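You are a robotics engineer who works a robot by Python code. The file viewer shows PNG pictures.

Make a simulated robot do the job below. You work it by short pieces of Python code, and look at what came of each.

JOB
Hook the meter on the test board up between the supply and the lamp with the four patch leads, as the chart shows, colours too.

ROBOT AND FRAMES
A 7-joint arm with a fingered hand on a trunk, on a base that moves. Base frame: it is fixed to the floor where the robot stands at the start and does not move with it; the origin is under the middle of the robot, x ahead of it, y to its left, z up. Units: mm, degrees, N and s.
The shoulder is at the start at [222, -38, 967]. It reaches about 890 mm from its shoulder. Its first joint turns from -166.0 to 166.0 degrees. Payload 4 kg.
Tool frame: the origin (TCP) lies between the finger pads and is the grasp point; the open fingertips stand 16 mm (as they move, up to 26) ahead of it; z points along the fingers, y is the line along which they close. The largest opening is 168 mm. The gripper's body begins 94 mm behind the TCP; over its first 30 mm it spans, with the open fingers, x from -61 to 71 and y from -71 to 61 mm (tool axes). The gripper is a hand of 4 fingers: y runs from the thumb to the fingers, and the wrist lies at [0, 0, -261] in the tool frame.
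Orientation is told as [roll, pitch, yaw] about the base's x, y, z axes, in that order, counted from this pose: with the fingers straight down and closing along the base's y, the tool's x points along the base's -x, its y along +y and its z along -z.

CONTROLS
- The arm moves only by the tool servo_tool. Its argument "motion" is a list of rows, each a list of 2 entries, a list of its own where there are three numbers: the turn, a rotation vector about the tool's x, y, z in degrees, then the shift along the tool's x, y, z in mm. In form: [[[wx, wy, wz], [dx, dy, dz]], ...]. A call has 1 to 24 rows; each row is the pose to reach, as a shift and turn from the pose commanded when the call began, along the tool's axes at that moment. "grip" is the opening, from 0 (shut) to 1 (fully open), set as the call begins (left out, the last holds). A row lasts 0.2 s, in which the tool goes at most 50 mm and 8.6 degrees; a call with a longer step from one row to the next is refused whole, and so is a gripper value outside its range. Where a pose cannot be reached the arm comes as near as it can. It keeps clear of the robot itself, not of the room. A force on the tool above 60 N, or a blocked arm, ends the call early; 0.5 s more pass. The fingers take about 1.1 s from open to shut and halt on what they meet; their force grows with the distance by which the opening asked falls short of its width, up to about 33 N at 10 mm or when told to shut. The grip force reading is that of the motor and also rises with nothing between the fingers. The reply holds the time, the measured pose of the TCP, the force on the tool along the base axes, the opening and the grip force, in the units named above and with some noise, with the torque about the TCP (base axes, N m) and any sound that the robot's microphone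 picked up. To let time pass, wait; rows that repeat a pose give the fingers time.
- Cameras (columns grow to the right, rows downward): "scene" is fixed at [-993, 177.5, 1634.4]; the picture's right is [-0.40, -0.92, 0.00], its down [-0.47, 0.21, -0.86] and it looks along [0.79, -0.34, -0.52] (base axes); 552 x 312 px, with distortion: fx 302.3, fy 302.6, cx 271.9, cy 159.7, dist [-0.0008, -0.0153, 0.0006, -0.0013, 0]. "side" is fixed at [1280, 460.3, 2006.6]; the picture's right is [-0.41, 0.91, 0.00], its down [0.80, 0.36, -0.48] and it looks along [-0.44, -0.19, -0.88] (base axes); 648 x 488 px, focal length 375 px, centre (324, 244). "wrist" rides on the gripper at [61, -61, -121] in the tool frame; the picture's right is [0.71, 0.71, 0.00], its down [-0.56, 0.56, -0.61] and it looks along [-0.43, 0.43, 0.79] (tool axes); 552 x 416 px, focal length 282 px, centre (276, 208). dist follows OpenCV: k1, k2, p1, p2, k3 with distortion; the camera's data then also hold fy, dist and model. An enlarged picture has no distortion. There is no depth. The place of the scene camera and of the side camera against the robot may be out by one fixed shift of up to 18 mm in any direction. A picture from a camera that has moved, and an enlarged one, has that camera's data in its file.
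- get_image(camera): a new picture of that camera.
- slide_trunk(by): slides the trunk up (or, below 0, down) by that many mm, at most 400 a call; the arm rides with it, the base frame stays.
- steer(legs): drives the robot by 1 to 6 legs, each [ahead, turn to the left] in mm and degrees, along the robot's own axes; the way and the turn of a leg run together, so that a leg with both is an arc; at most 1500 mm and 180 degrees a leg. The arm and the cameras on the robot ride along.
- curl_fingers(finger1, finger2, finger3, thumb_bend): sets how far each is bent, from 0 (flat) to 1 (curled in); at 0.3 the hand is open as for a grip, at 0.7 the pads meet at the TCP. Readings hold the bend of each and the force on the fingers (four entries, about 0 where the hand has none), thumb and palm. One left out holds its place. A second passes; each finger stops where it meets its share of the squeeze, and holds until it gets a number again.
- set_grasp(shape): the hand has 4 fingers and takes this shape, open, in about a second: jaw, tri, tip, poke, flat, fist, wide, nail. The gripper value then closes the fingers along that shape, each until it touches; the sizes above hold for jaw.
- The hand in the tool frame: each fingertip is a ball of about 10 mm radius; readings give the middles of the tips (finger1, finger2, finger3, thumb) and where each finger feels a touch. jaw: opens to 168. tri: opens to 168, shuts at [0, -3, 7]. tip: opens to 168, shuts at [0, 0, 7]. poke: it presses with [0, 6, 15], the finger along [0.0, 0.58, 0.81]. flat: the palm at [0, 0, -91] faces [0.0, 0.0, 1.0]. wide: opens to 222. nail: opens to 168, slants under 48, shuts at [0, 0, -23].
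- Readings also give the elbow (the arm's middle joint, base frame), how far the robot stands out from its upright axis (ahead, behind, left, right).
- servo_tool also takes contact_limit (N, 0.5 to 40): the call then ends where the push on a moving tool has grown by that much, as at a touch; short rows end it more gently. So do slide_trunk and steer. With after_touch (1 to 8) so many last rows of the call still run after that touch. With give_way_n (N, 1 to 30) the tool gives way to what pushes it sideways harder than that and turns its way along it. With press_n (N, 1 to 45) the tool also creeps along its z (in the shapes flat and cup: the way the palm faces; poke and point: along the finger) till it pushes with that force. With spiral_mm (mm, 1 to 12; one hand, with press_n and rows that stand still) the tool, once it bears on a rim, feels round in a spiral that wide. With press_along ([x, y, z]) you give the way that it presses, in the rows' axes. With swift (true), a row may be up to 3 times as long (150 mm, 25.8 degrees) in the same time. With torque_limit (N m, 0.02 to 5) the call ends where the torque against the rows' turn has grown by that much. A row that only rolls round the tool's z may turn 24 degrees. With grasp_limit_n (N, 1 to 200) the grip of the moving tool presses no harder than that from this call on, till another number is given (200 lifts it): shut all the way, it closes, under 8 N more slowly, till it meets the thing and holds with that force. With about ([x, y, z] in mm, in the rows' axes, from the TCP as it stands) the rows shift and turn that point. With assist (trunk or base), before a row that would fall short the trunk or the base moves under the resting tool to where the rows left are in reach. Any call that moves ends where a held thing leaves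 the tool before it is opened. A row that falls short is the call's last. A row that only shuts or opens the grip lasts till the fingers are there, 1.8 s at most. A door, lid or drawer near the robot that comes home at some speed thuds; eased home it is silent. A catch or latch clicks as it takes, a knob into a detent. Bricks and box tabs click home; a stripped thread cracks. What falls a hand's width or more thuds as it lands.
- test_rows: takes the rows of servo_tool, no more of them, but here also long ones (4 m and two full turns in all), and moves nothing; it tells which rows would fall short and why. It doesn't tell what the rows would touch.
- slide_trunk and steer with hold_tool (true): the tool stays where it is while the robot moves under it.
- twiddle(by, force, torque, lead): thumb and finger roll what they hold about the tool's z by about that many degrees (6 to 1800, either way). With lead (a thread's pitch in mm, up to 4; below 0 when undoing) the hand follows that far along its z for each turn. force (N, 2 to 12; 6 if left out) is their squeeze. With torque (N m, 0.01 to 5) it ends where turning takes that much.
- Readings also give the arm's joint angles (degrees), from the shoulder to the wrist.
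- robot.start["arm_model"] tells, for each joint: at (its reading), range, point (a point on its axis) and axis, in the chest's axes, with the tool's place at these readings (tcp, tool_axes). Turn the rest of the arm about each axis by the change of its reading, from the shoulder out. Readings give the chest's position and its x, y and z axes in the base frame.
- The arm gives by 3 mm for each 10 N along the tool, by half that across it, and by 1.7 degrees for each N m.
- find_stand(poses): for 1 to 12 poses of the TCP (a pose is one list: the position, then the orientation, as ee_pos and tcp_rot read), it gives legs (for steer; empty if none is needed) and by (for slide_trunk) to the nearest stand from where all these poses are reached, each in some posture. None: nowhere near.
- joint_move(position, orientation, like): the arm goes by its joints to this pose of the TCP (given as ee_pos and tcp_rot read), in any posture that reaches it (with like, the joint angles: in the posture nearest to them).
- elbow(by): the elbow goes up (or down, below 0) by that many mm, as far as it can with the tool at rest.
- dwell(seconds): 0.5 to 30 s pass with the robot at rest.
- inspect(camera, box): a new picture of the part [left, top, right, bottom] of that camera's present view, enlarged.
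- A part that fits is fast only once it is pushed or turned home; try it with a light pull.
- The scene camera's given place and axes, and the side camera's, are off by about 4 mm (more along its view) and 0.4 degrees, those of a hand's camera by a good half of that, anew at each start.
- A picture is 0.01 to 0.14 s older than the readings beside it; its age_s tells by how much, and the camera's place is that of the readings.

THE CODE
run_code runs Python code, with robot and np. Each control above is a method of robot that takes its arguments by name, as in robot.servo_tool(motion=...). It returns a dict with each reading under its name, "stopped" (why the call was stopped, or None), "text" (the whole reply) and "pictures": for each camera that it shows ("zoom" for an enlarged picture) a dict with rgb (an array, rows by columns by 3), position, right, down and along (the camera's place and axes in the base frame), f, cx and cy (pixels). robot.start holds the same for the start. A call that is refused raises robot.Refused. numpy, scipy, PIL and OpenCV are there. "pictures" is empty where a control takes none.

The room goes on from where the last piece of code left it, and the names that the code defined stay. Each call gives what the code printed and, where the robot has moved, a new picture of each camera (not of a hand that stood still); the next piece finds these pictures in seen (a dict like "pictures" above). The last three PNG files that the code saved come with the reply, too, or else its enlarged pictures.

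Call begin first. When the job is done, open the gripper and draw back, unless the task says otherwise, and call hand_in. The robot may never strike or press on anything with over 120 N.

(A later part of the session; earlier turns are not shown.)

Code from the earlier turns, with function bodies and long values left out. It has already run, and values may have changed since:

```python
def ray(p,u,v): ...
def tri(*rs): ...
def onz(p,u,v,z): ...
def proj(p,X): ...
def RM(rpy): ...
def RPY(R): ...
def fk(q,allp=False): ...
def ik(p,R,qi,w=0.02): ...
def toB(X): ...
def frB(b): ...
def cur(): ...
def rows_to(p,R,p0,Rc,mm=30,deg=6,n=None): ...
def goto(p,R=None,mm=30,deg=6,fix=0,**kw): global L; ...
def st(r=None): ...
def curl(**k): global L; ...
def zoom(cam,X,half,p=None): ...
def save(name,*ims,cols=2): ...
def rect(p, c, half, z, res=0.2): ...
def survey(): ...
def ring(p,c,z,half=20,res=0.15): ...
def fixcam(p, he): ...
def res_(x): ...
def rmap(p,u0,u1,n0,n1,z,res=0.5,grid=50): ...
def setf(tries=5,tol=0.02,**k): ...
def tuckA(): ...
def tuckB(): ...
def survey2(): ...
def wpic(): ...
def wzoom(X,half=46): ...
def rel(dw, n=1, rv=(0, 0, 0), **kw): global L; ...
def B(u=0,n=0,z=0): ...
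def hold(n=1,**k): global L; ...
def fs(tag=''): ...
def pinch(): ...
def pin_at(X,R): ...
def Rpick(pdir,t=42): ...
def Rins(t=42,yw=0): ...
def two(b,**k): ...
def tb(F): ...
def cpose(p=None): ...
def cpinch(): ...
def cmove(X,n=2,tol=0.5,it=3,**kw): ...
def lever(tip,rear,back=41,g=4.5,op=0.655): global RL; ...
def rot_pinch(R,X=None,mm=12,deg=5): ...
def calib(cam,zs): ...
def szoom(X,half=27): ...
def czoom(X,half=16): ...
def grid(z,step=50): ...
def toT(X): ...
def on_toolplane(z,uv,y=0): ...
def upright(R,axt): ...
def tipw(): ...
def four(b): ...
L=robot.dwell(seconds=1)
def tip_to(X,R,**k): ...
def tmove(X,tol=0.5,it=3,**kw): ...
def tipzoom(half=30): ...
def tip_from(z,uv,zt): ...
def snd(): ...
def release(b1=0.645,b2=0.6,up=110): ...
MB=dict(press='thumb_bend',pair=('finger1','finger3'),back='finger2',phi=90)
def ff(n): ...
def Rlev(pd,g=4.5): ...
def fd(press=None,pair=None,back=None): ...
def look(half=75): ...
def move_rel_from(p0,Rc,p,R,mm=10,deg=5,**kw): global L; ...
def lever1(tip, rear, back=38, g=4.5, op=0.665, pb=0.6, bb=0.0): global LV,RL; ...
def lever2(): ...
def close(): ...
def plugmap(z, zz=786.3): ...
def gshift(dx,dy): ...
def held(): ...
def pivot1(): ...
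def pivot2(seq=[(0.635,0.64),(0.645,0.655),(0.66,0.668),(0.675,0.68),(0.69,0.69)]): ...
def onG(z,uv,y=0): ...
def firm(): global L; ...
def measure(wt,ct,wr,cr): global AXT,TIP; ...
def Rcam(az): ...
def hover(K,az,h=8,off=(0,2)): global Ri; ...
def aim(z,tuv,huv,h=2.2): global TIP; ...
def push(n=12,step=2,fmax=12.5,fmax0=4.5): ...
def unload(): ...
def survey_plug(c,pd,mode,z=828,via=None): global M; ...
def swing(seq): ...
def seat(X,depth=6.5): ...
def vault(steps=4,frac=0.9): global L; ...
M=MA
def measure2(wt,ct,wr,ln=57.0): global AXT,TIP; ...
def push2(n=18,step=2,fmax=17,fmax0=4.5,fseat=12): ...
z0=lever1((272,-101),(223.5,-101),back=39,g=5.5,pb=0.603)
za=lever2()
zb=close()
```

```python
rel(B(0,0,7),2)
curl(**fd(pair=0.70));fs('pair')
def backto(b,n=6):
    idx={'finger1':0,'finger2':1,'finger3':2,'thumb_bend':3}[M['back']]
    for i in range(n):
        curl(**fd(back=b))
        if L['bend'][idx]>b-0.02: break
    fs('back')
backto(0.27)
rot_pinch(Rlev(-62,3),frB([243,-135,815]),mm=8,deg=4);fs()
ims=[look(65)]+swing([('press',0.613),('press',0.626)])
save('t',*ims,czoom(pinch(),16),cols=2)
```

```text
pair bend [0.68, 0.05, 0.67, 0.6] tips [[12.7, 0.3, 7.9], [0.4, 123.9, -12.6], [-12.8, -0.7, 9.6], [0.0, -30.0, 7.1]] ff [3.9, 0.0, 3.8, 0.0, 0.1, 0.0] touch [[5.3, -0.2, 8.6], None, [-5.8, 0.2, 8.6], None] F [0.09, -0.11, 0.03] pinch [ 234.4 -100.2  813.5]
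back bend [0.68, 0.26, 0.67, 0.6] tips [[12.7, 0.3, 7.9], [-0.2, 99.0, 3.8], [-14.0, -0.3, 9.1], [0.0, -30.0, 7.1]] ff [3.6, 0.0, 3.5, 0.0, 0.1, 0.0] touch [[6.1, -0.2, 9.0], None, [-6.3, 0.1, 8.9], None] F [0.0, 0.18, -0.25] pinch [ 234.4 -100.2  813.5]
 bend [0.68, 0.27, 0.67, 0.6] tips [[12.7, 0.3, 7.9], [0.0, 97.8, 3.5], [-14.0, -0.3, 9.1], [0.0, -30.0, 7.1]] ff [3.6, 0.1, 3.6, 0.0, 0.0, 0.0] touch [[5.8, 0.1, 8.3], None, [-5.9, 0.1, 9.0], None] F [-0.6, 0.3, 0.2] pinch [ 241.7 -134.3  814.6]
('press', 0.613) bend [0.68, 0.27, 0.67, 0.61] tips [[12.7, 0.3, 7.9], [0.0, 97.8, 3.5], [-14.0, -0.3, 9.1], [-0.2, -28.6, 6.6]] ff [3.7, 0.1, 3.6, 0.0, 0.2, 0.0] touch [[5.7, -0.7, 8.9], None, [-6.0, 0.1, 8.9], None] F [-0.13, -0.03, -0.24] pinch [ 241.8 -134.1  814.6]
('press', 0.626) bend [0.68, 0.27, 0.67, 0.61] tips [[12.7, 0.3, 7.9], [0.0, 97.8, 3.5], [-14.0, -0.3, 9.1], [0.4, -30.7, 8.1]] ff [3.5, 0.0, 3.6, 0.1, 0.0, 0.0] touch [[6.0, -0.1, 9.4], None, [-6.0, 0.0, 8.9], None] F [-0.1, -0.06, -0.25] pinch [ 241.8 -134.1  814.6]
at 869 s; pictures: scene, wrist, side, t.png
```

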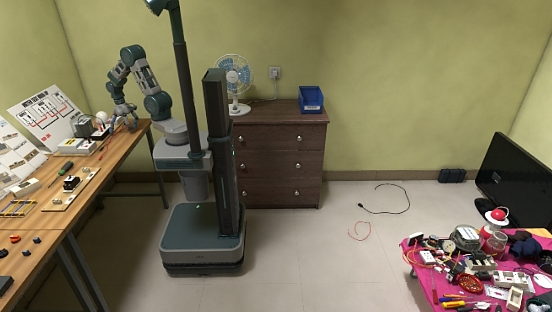

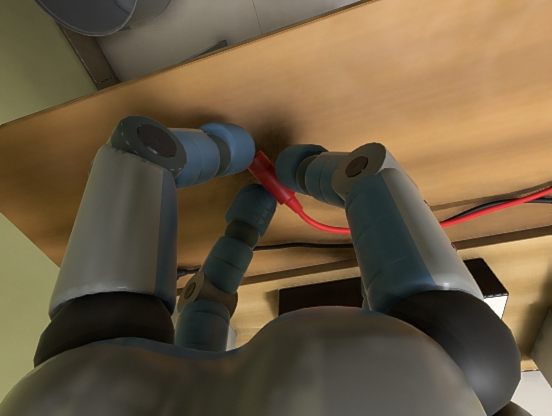

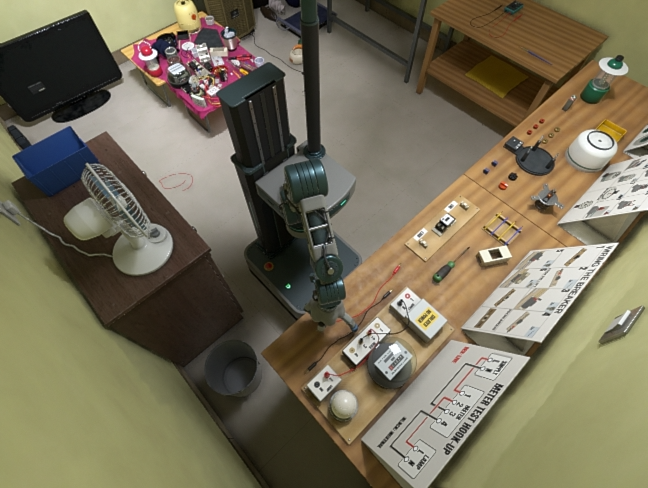

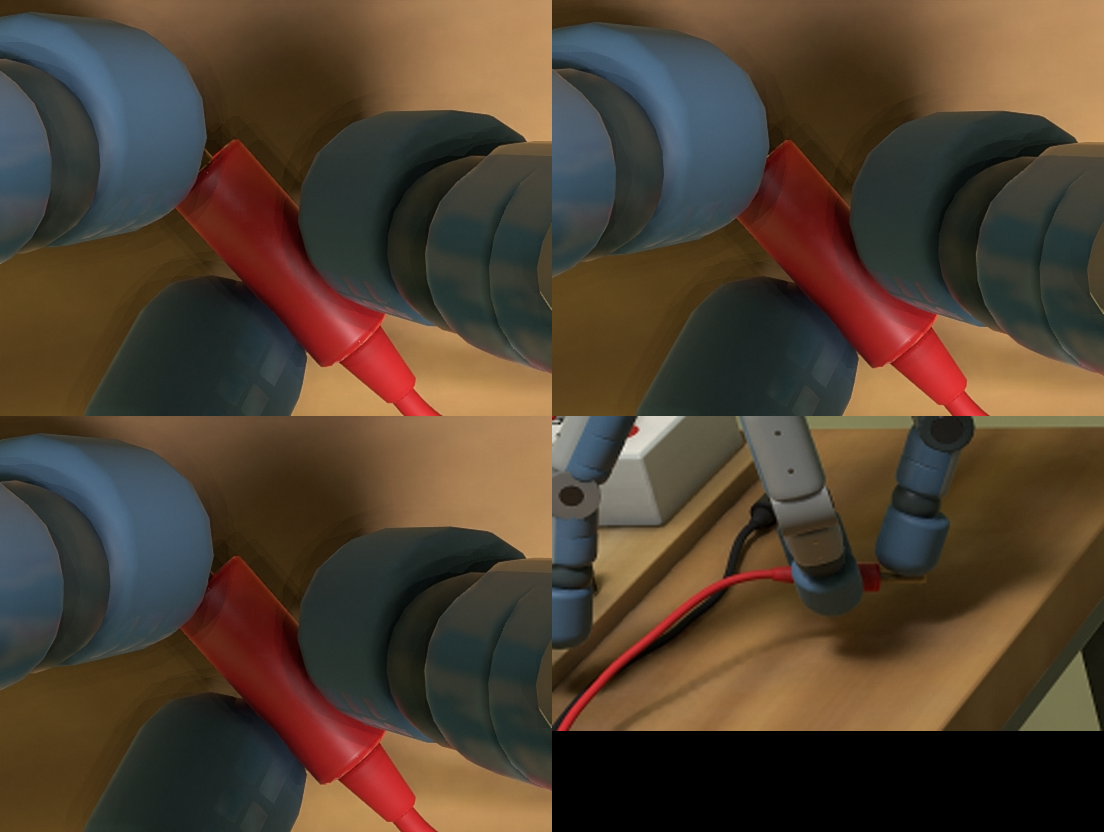

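```python
ims=swing([('press',0.626)])
backto(0.53);ims.append(czoom(pinch(),12))
backto(0.585);ims+=[look(65),czoom(pinch(),12)]
save('t',*ims,cols=2)
```

```text
('press', 0.626) bend [0.68, 0.27, 0.67, 0.62] tips [[12.7, 0.3, 7.9], [0.0, 97.8, 3.5], [-14.0, -0.3, 9.1], [-0.4, -23.1, 5.8]] ff [3.5, 0.0, 3.5, 0.0, 0.7, 0.0] touch [[5.7, 0.2, 8.5], None, [-5.6, 0.0, 8.2], [0.6, -20.1, 14.0]] F [-0.2, -0.32, -0.01] pinch [ 241.8 -134.2  814.6]
back bend [0.68, 0.49, 0.67, 0.62] tips [[12.7, 0.3, 7.9], [-0.2, 51.9, 8.8], [-14.0, -0.3, 9.1], [0.1, -25.5, 7.2]] ff [3.7, 0.1, 3.5, 0.1, 0.4, 0.0] touch [[6.3, -0.1, 8.2], None, [-5.5, -0.4, 9.2], [1.0, -19.0, 12.6]] F [0.0, -0.1, -0.03] pinch [ 241.8 -134.2  814.6]
back bend [0.68, 0.57, 0.67, 0.62] tips [[12.7, 0.3, 7.9], [0.3, 35.8, 7.1], [-14.0, -0.3, 9.1], [-0.5, -26.6, 6.9]] ff [3.6, 0.0, 3.6, 0.0, 0.1, 0.0] touch [[5.9, -0.5, 8.3], None, [-6.4, -0.3, 8.8], None] F [0.1, 0.04, -0.33] pinch [ 241.8 -134.2  814.6]
at 878 s; pictures: scene, wrist, side, t.png
```

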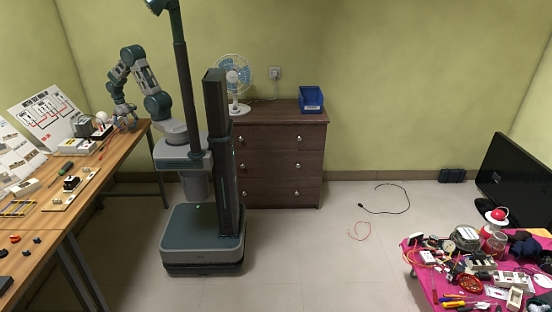

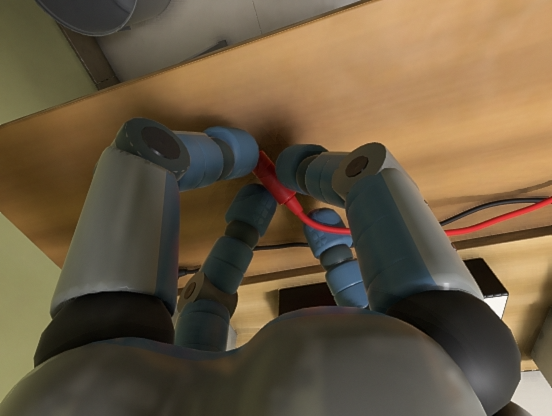

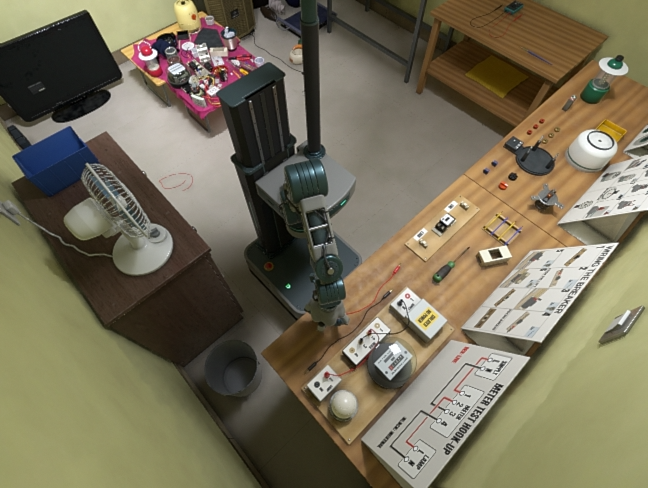

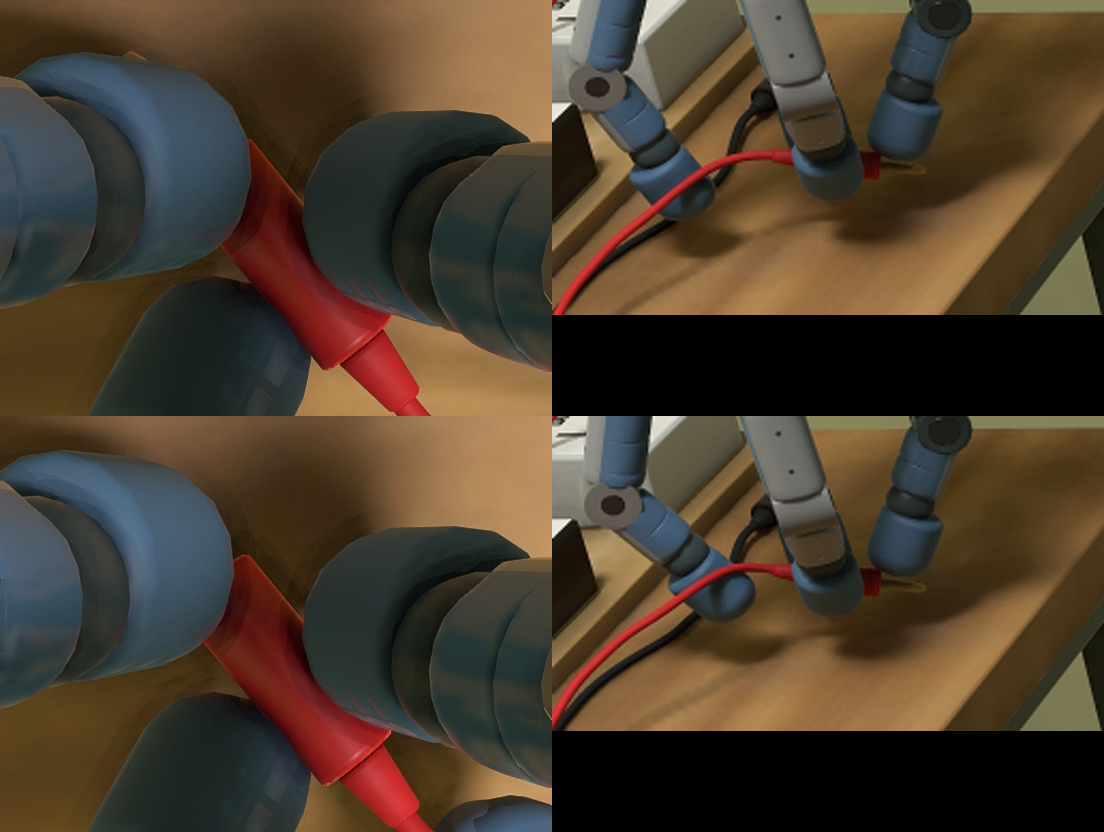

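```python
rel(B(0,0,7),3)
ims=swing([('back',0.605),('back',0.62),('press',0.63),('back',0.638),('back',0.655),('press',0.642)])
save('t',*ims[1:],czoom(pinch(),12),cols=2)
```

```text
('back', 0.605) bend [0.68, 0.59, 0.67, 0.62] tips [[12.7, 0.3, 7.9], [0.2, 31.8, 7.2], [-14.0, -0.3, 9.1], [-0.5, -26.6, 6.9]] ff [3.6, 0.1, 3.7, 0.1, 0.0, 0.1] touch [[6.7, 0.1, 9.3], None, [-6.2, -0.7, 8.5], None] F [-0.08, -0.12, -0.37] pinch [ 242.2 -133.4  821.9]
('back', 0.62) bend [0.68, 0.6, 0.67, 0.62] tips [[12.7, 0.3, 7.9], [-0.4, 29.1, 7.3], [-14.0, -0.3, 9.1], [-0.5, -26.6, 6.9]] ff [3.4, 0.0, 3.7, 0.0, 0.0, 0.1] touch [[5.7, -0.2, 8.9], None, [-5.7, -0.7, 8.8], None] F [0.0, 0.16, -0.24] pinch [ 242.2 -133.4  821.9]
('press', 0.63) bend [0.68, 0.61, 0.67, 0.63] tips [[12.7, 0.3, 7.9], [-0.4, 29.1, 7.3], [-14.0, -0.3, 9.1], [0.0, -25.6, 6.8]] ff [3.4, 0.1, 3.5, 0.1, 0.0, 0.1] touch [[5.5, 0.3, 8.9], None, [-6.2, 0.3, 8.6], None] F [0.01, -0.12, -0.23] pinch [ 242.2 -133.4  821.9]
('back', 0.638) bend [0.68, 0.61, 0.67, 0.63] tips [[12.7, 0.3, 7.9], [0.3, 27.5, 7.9], [-14.0, -0.3, 9.1], [0.0, -25.6, 6.8]] ff [3.5, 0.0, 3.4, 0.0, 0.0, 0.0] touch [[5.6, 0.2, 9.0], None, [-5.6, 0.0, 8.7], None] F [-0.03, -0.31, -0.21] pinch [ 242.2 -133.4  821.9]
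('back', 0.655) bend [0.68, 0.62, 0.67, 0.63] tips [[12.7, 0.3, 7.9], [0.1, 25.2, 9.3], [-13.2, 0.0, 9.4], [0.0, -25.6, 6.8]] ff [3.6, 0.4, 3.5, 0.0, 0.0, 0.0] touch [[5.2, 0.3, 8.4], [0.8, 17.8, 2.2], [-6.0, 0.4, 9.0], None] F [-0.09, 0.16, 0.23] pinch [ 242.1 -133.5  821.9]
('press', 0.642) bend [0.67, 0.64, 0.68, 0.64] tips [[12.7, 0.3, 7.9], [-0.4, 20.9, 6.9], [-13.2, 0.0, 9.4], [0.8, -21.1, 7.5]] ff [3.9, 0.7, 3.6, 0.0, 0.0, 0.0] touch [[5.9, 1.3, 7.9], [1.6, 15.6, 0.4], [-5.7, -0.6, 8.2], None] F [-0.05, -0.29, -0.51] pinch [ 242.2 -133.4  821.8]
at 886 s; pictures: scene, wrist, side, t.png
```

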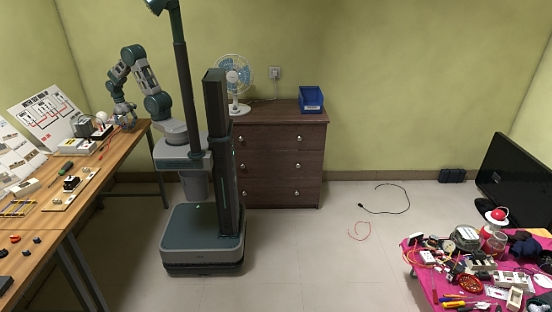

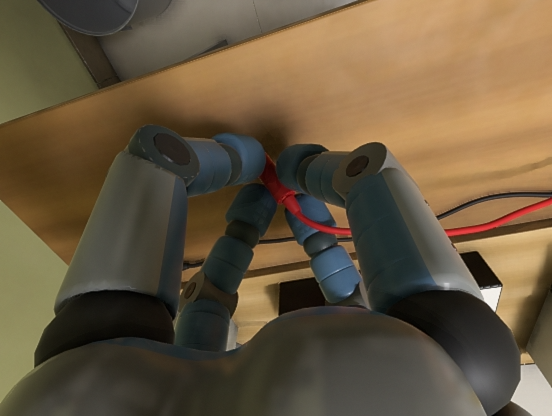

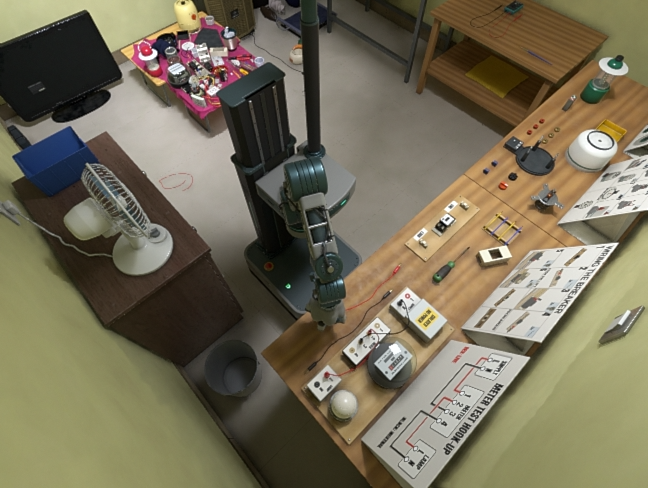

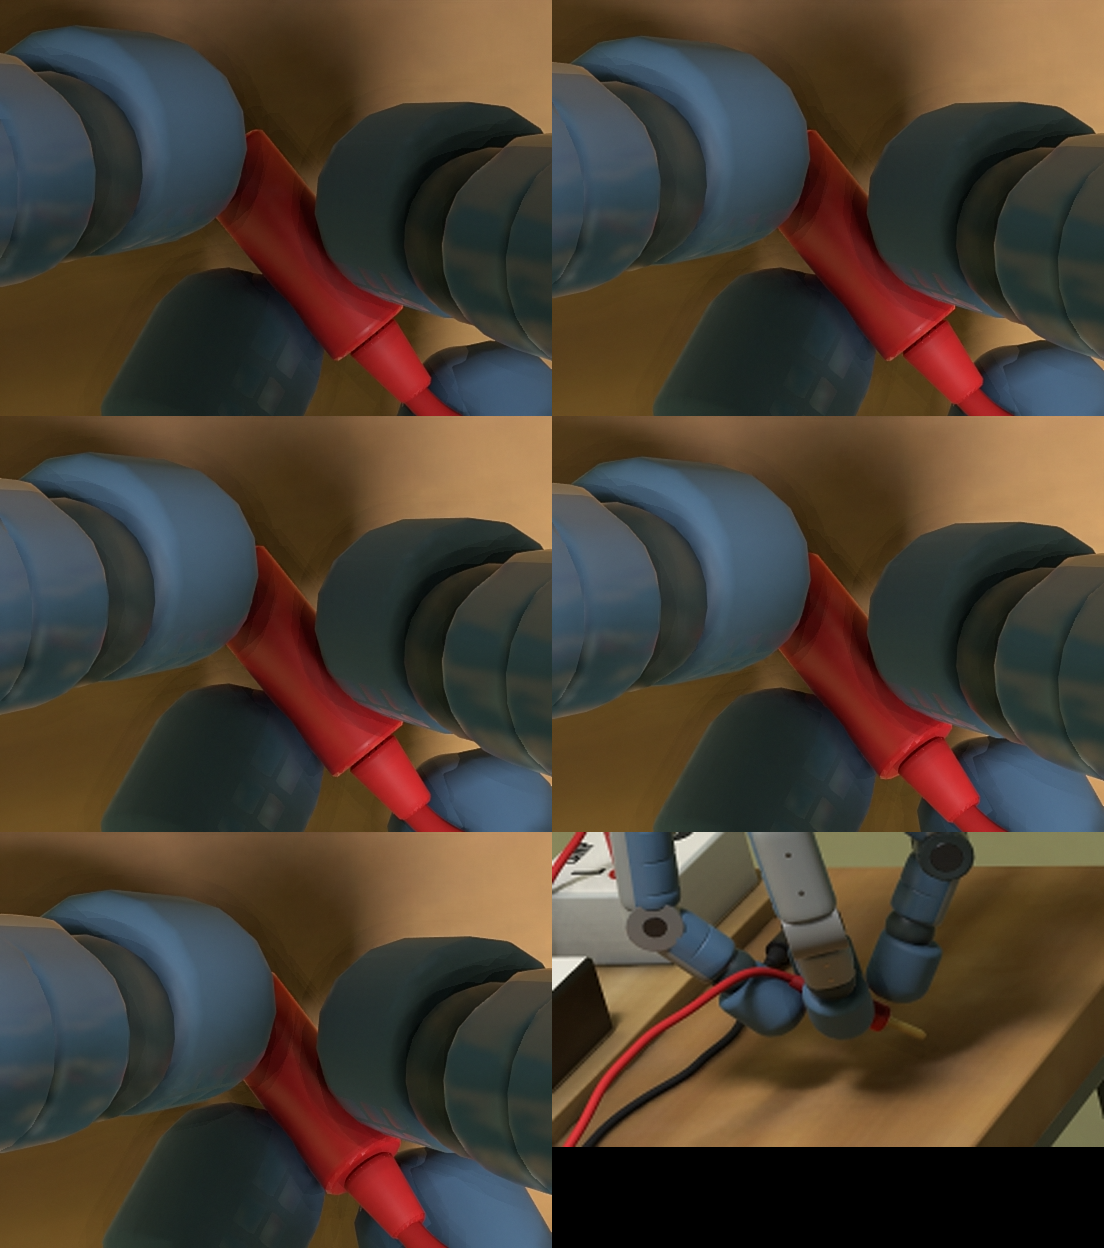

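```python
rel(B(0,0,3),1)
ims=swing([('both',(0.652,0.66)),('both',(0.660,0.667)),('both',(0.667,0.672))])
save('t',*ims,czoom(pinch(),12),cols=2)
```

```text
('both', (0.652, 0.66)) bend [0.67, 0.65, 0.68, 0.65] tips [[14.2, -0.3, 7.6], [0.0, 18.5, 8.7], [-12.7, -0.6, 7.7], [-0.4, -19.8, 7.1]] ff [3.9, 2.2, 3.4, 0.0, 0.0, 0.1] touch [[6.3, 0.9, 7.9], [0.0, 11.2, 5.9], [-5.9, -0.8, 9.1], None] F [-0.44, -0.02, -0.25] pinch [ 242.3 -133.8  824.8]
('both', (0.66, 0.667)) bend [0.67, 0.65, 0.68, 0.66] tips [[14.2, -0.3, 7.6], [0.0, 18.5, 8.7], [-12.7, -0.6, 7.7], [-0.6, -17.8, 7.4]] ff [3.9, 1.6, 3.7, 0.0, 0.0, 0.0] touch [[6.2, 0.9, 8.6], [0.2, 12.1, 5.9], [-6.0, -1.2, 8.9], None] F [0.17, 0.06, 0.0] pinch [ 242.3 -133.8  824.8]
('both', (0.667, 0.672)) bend [0.67, 0.65, 0.68, 0.66] tips [[14.2, -0.3, 7.6], [0.0, 18.5, 8.7], [-12.7, -0.6, 7.7], [-0.6, -17.8, 7.4]] ff [3.9, 2.3, 3.5, 0.0, 0.0, 0.0] touch [[6.5, 1.5, 8.3], [0.8, 11.3, 6.9], [-6.3, -1.0, 9.4], None] F [0.04, 0.05, -0.4] pinch [ 242.3 -133.8  824.8]
at 896 s; pictures: scene, wrist, side, t.png
```

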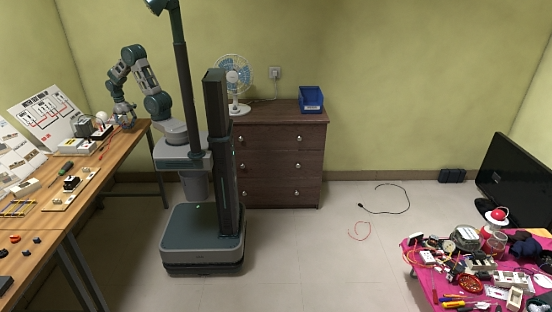

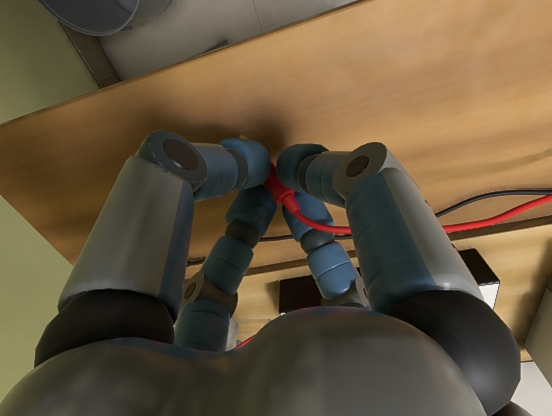

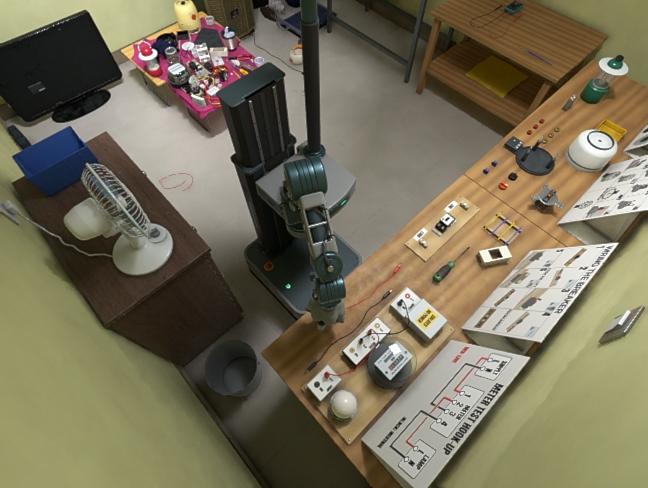

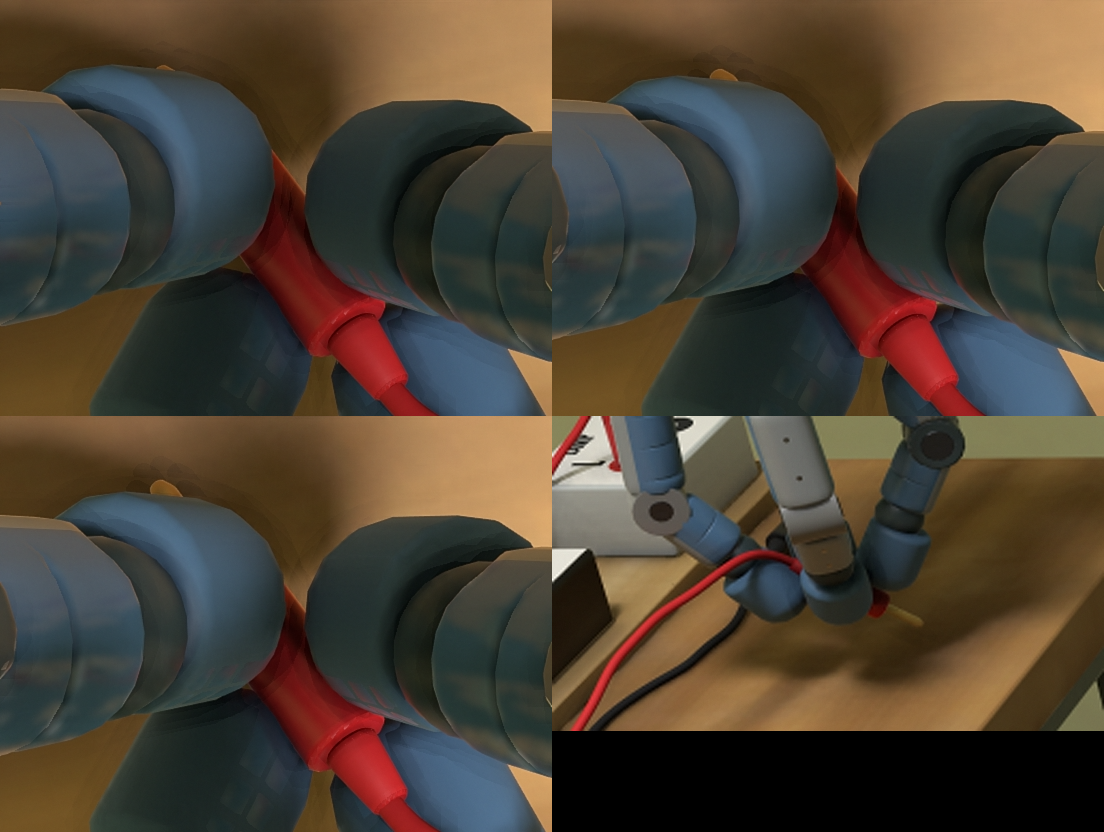

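```python
ims=swing([('both',(0.675,0.677)),('both',(0.682,0.682))])
zw=wzoom(pinch()+B(0,0,-5),60); zc=czoom(pinch()+B(0,0,-5),9)
save('t',*ims,zw,zc,cols=2)
```

```text
('both', (0.675, 0.677)) bend [0.67, 0.66, 0.68, 0.67] tips [[14.2, -0.3, 7.6], [-0.3, 18.3, 7.9], [-12.7, -0.6, 7.7], [0.4, -16.1, 6.9]] ff [4.2, 3.2, 3.9, 0.0, 0.2, 0.0] touch [[5.4, 0.5, 7.8], [0.7, 10.9, 6.8], [-5.6, 0.1, 9.4], None] F [-0.22, -0.06, -0.43] pinch [ 242.3 -133.8  824.8]
('both', (0.682, 0.682)) bend [0.67, 0.65, 0.68, 0.68] tips [[14.2, -0.3, 7.6], [-0.8, 18.0, 8.4], [-12.7, -0.6, 7.7], [-0.7, -12.7, 5.7]] ff [3.5, 3.9, 3.8, 0.1, 3.5, 0.0] touch [[6.5, 0.9, 7.7], [0.1, 11.2, 5.8], [-6.0, -1.2, 9.1], [-0.1, -6.9, 11.1]] F [0.12, 0.17, -0.25] pinch [ 242.3 -133.8  824.8]
at 902 s; pictures: scene, wrist, side, t.png
```

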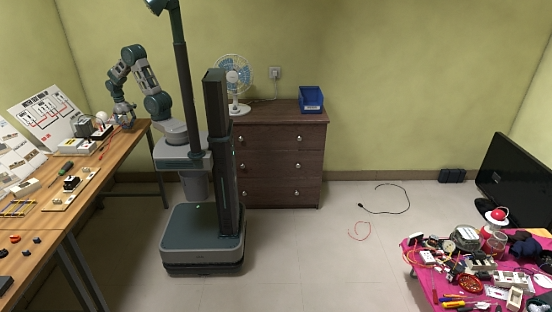

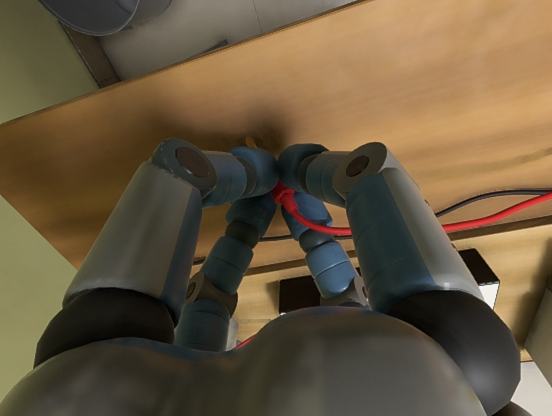

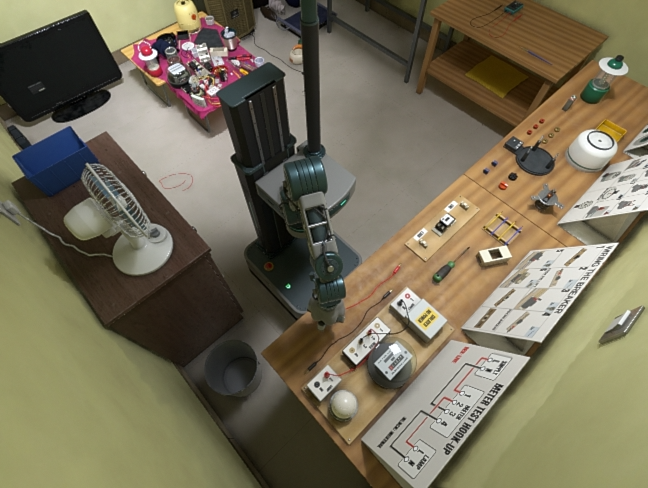

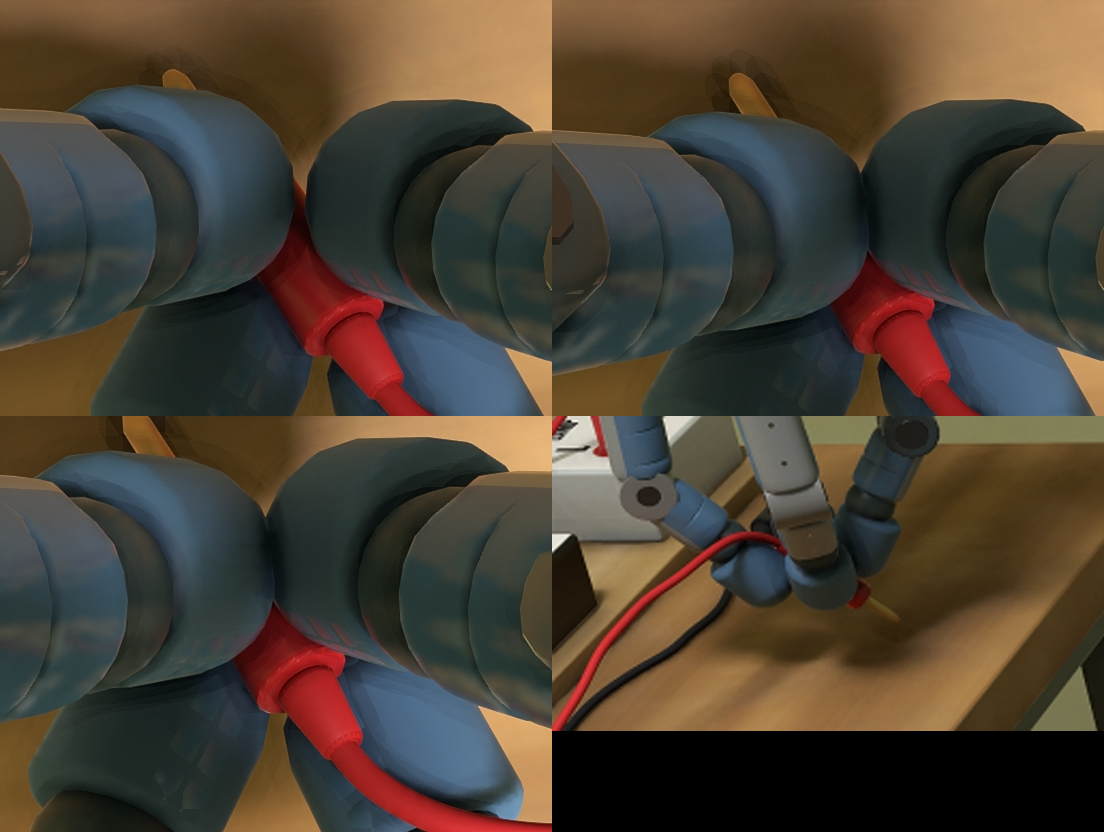

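```python
X,e=tri(ray(ims[1],186,77),ray(zc,347,203));TIP=toT(X);print(TIP,e)
o,d=ray(zw,345,329);d=d/np.linalg.norm(d);b=d@(X-o);X2=o+d*(b-np.sqrt(b*b-((X-o)@(X-o)-57**2)))
AXT=TIP-toT(X2);AXT/=np.linalg.norm(AXT);print(toT(X2),AXT*100,np.degrees(np.arccos(AXT[2])))
a2=TIP-np.array([0.5,1.5,8.0]);print(np.linalg.norm(a2),a2/np.linalg.norm(a2)*100)
Ru=upright(cur()[1],AXT);print(tb(Ru[:,2]*100))
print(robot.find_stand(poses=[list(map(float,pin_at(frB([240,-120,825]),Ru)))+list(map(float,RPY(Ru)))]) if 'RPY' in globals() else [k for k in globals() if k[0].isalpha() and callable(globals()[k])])
```

```text
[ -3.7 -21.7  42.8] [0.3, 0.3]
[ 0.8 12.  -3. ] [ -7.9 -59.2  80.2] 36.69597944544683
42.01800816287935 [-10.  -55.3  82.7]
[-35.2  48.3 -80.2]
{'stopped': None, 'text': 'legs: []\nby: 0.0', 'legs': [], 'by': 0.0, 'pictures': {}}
at 902 s; pictures: scene, wrist, side
```

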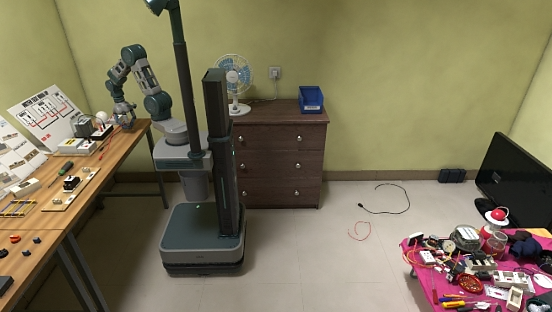

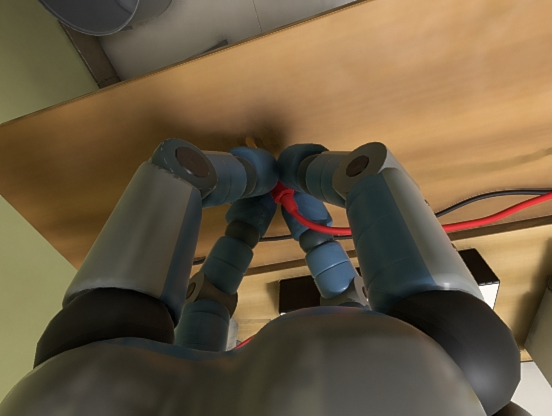

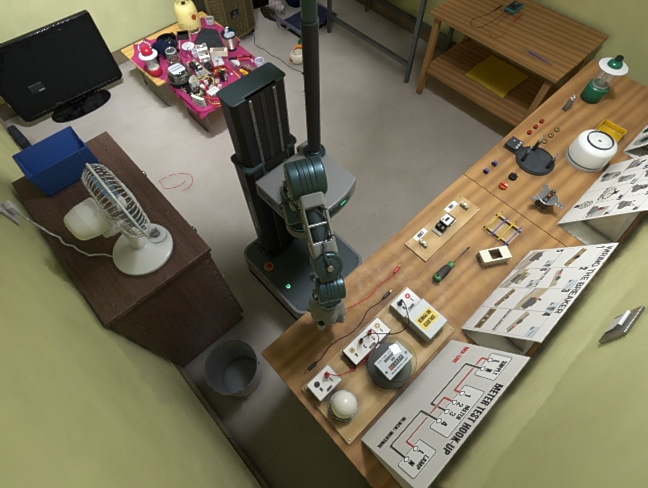

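```python
seat((235,-120),depth=4.0);fs();save('t',look(65),czoom(pinch()+B(0,0,-15),10))
```

```text
bend [0.67, 0.66, 0.68, 0.68] tips [[14.2, -0.3, 7.6], [-0.2, 18.3, 8.5], [-12.7, -0.6, 7.7], [-0.3, -12.9, 5.6]] ff [4.0, 3.1, 3.8, 0.0, 2.3, 0.0] touch [[6.1, 0.1, 8.2], [-0.2, 9.7, 6.4], [-6.0, -1.0, 8.7], [0.0, -5.8, 9.0]] F [-0.5, -0.7, 0.1] pinch [ 234.7 -119.2  834.5]
[ 233.1 -118.8  792.9]
B [ 237.2 -122.6  840.1] rot [36.7, 4.4, 6.9] F [-0.5, -0.7, 0.1] q [63.5, -8.1, 19.9, 131.8, -40.5, 22.6, -65.2]
[ 232.1 -118.6  781.4] [-0.4 -0.1 -0.2] [4.0, 3.2, 3.8, 0.0, 2.4, 0.0] [[6.3, 0.6, 7.8], [0.2, 9.9, 6.8], [-6.0, 0.0, 8.4], [0.1, -5.7, 8.7]]
[ 233.3 -118.5  778.6] [0.5 0.1 0.8] [4.0, 3.3, 3.9, 0.1, 2.3, 0.1] [[6.2, -0.2, 8.1], [0.5, 10.2, 6.5], [-5.7, -0.8, 9.4], [-0.3, -6.2, 9.2]]
[ 233.5 -118.5  778.3] [ 0.  -0.3  2.7] [4.2, 3.3, 4.0, 0.0, 2.7, 0.0] [[6.2, 0.3, 7.8], [0.1, 10.4, 6.3], [-5.8, -1.4, 8.9], [0.6, -5.7, 9.2]]
[ 234.1 -118.   777.9] [ 0.7 -0.7  5. ] [4.6, 3.4, 4.6, 0.1, 2.9, 0.0] [[6.5, 0.3, 8.3], [-0.4, 9.7, 6.0], [-6.1, -1.2, 9.0], [-0.2, -5.5, 8.7]]
[ 234.  -118.6  778.6] [ 0.3 -0.8  7.2] [5.0, 3.0, 5.3, 0.1, 3.3, 0.0] [[6.1, -0.3, 8.8], [-0.1, 10.9, 5.3], [-6.6, -0.1, 9.1], [0.5, -4.9, 9.8]]
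[ 234.1 -119.1  776.6] [ 0.6 -0.4  5.9] [3.7, 2.7, 4.1, 0.1, 0.4, 0.0] [[7.0, 0.2, 8.2], [0.1, 9.0, 4.5], [-5.4, -0.6, 8.2], [0.8, -7.9, 12.0]]
[ 234.4 -119.9  774.2] [ 0.7 -1.2  6. ] [3.8, 2.5, 4.0, 0.1, 0.9, 0.0] [[7.0, 0.4, 8.6], [0.5, 9.4, 4.9], [-4.5, -0.2, 7.9], [0.2, -7.9, 10.7]]
 bend [0.67, 0.67, 0.68, 0.68] tips [[14.2, -0.3, 7.6], [-0.4, 16.4, 7.6], [-12.7, -0.6, 7.7], [0.3, -16.1, 6.6]] ff [3.8, 2.5, 4.0, 0.1, 0.9, 0.0] touch [[7.0, 0.4, 8.6], [0.5, 9.4, 4.9], [-4.5, -0.2, 7.9], [0.2, -7.9, 10.7]] F [0.16, -1.36, 5.95] pinch [ 235.8 -122.   816.5]
at 913 s; pictures: scene, wrist, side, t.png
```

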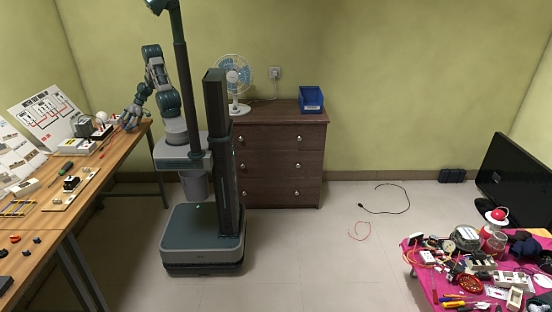

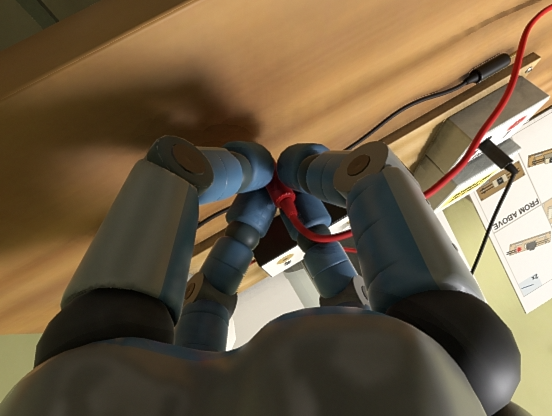

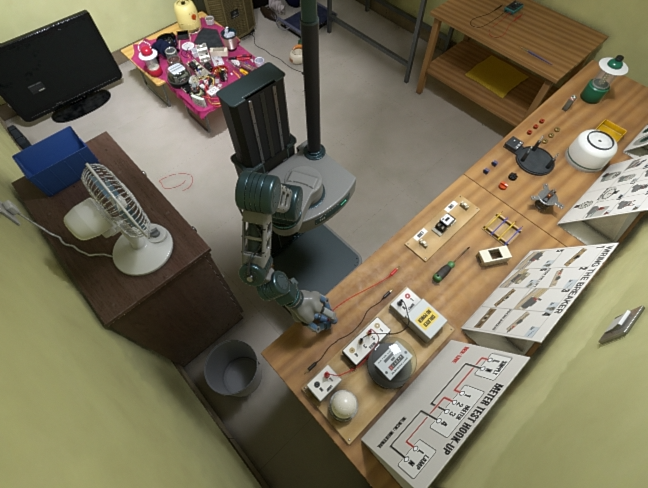

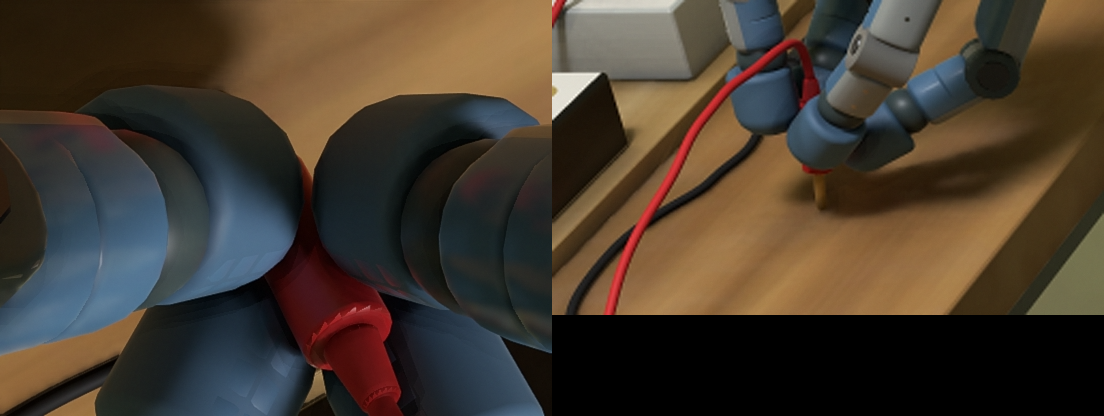

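```python
rel(B(0,0,0.8),1);hold(2);fs();ims=vault(4);save('t',*ims,look(65),cols=2)
```

```text
bend [0.67, 0.67, 0.68, 0.68] tips [[14.2, -0.3, 7.6], [-0.4, 16.4, 7.6], [-12.7, -0.6, 7.7], [0.1, -13.8, 7.4]] ff [3.4, 3.5, 4.1, 0.1, 5.7, 0.0] touch [[7.6, 0.2, 8.6], [-0.1, 8.7, 4.2], [-4.9, 0.1, 8.3], [0.2, -7.2, 11.3]] F [0.31, -1.68, 3.5] pinch [ 236.  -120.5  816.5]
0 bend [0.67, 0.66, 0.68, 0.7] tips [[14.2, -0.3, 7.6], [-0.4, 14.9, 8.6], [-12.7, -0.6, 7.7], [-0.7, -12.7, 8.0]] ff [2.6, 2.8, 1.9, 0.0, 1.6, 0.1] touch [[5.9, -0.2, 8.5], [0.4, 8.3, 6.5], [-4.8, -0.3, 8.1], [0.6, -4.3, 9.6]] F [0.08, -0.38, 0.92] pinch [ 236.2 -120.5  815.4]
1 bend [0.68, 0.67, 0.68, 0.69] tips [[14.2, -0.3, 7.6], [-0.3, 14.8, 8.4], [-12.4, 0.2, 7.9], [0.4, -12.4, 6.5]] ff [3.9, 4.0, 3.8, 0.0, 4.7, 0.0] touch [[6.1, 0.1, 7.2], [0.5, 8.1, 7.4], [-5.4, -0.8, 7.0], [-0.3, -3.6, 8.3]] F [-0.28, -0.15, 1.52] pinch [ 237.4 -121.1  816.4]
2 bend [0.68, 0.67, 0.68, 0.69] tips [[14.2, -0.3, 7.6], [-0.3, 14.8, 8.4], [-12.4, 0.2, 7.9], [0.4, -12.4, 6.5]] ff [4.1, 4.3, 4.2, 0.0, 4.6, 0.1] touch [[5.7, -1.2, 7.5], [0.1, 7.8, 6.3], [-4.7, 0.5, 6.9], [0.7, -4.3, 8.2]] F [-0.01, 0.28, 3.01] pinch [ 235.2 -120.5  815.9]
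3 bend [0.68, 0.67, 0.68, 0.69] tips [[14.2, -0.3, 7.6], [-0.3, 14.8, 8.4], [-12.4, 0.2, 7.9], [0.4, -12.4, 6.5]] ff [4.2, 4.3, 4.2, 0.0, 4.5, 0.0] touch [[6.2, -0.2, 7.4], [0.1, 7.8, 7.4], [-5.1, -0.2, 7.2], [0.7, -4.3, 8.2]] F [-0.28, 0.46, 2.63] pinch [ 235.8 -121.4  815.4]
at 923 s; pictures: scene, wrist, side, t.png
```

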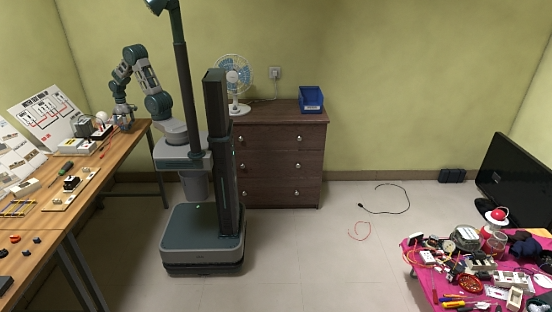

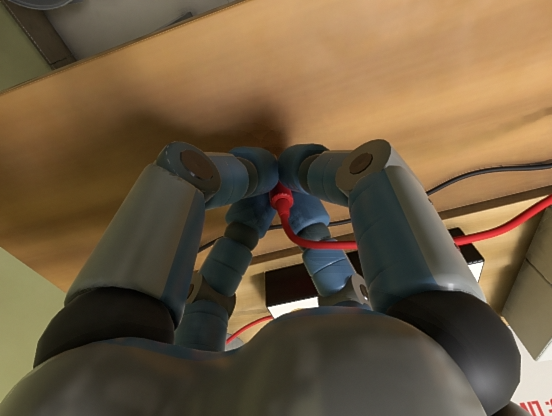

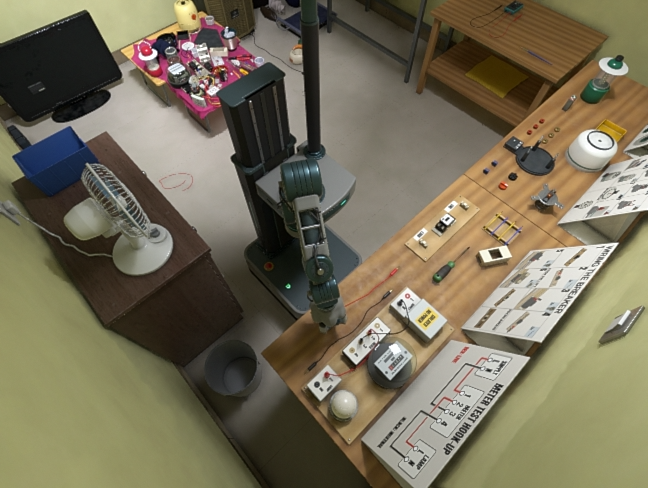

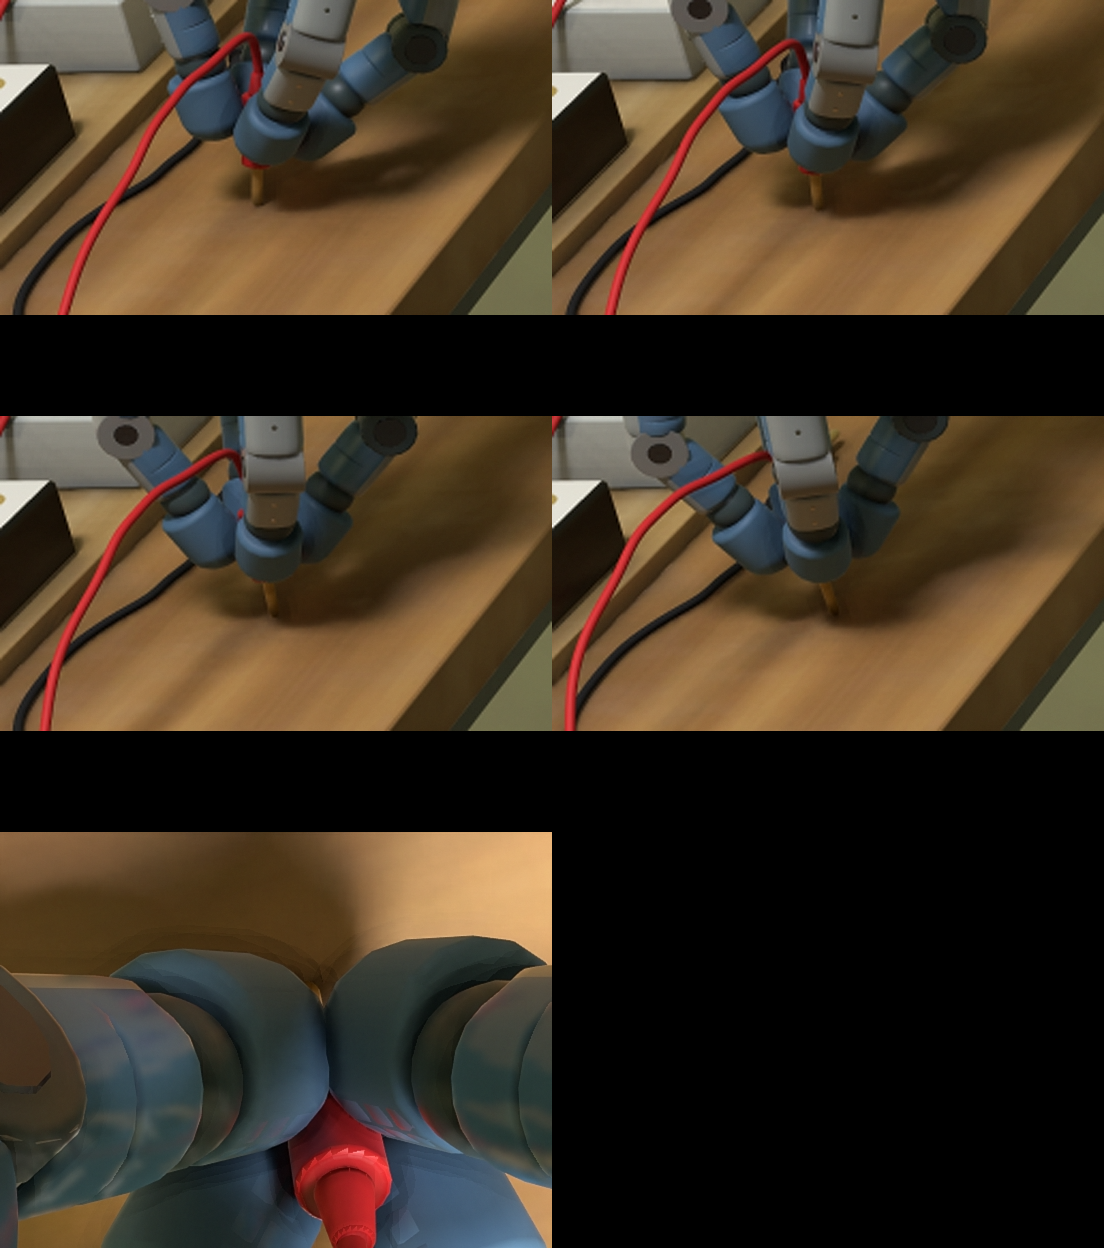

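```python
rel(B(0,0,1.0),1);rel(B(0,0,10),3);firm()
rot_pinch(Rcam(252),frB([200,-110,865]));rot_pinch(Rcam(252),frB([140,-50,878]));fs();st()
zw=wzoom(pinch()+B(0,0,-5),70); zc=czoom(pinch()+B(0,0,-5),9);save('t',zw,zc,czoom(frB([50,-60,820]),35),cols=2)
```

```text
bend [0.68, 0.66, 0.68, 0.69] tips [[13.2, 0.1, 8.1], [0.1, 15.0, 10.1], [-13.3, 0.2, 7.2], [-0.1, -10.6, 5.8]] ff [5.4, 5.4, 3.7, 0.1, 5.4, 0.1] touch [[5.8, 0.1, 8.3], [0.2, 7.4, 7.7], [-6.4, -0.7, 8.0], [0.6, -3.4, 7.7]] F [0.03, -0.14, -0.09] pinch [ 235.3 -121.3  826.2]
 bend [0.68, 0.66, 0.68, 0.69] tips [[13.2, 0.1, 8.1], [0.1, 15.0, 10.1], [-13.3, 0.2, 7.2], [-0.1, -10.6, 5.8]] ff [7.2, 6.1, 5.7, 0.0, 8.3, 0.0] touch [[6.4, 0.4, 7.6], [0.8, 8.3, 7.8], [-6.2, -0.7, 7.9], [0.4, -3.4, 7.6]] F [0.01, -0.05, -0.22] pinch [ 235.3 -121.3  826.2]
 bend [0.68, 0.66, 0.68, 0.69] tips [[13.2, 0.1, 8.1], [0.1, 15.0, 10.1], [-13.3, 0.2, 7.2], [-0.1, -10.6, 5.8]] ff [7.1, 6.0, 5.8, 0.0, 8.4, 0.0] touch [[5.9, -0.2, 7.3], [0.7, 8.5, 8.4], [-5.6, 0.1, 7.6], [-0.4, -4.2, 8.1]] F [1.1, 0.4, -0.2] pinch [139.7 -49.5 875.9]
B [139.7 -49.5 882.9] rot [0.0, -0.2, 4.2] F [1.1, 0.4, -0.2] q [30.6, -17.1, 12.1, 113.7, 0.2, 54.1, -40.4]
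at 931 s; pictures: scene, wrist, side, t.png
```

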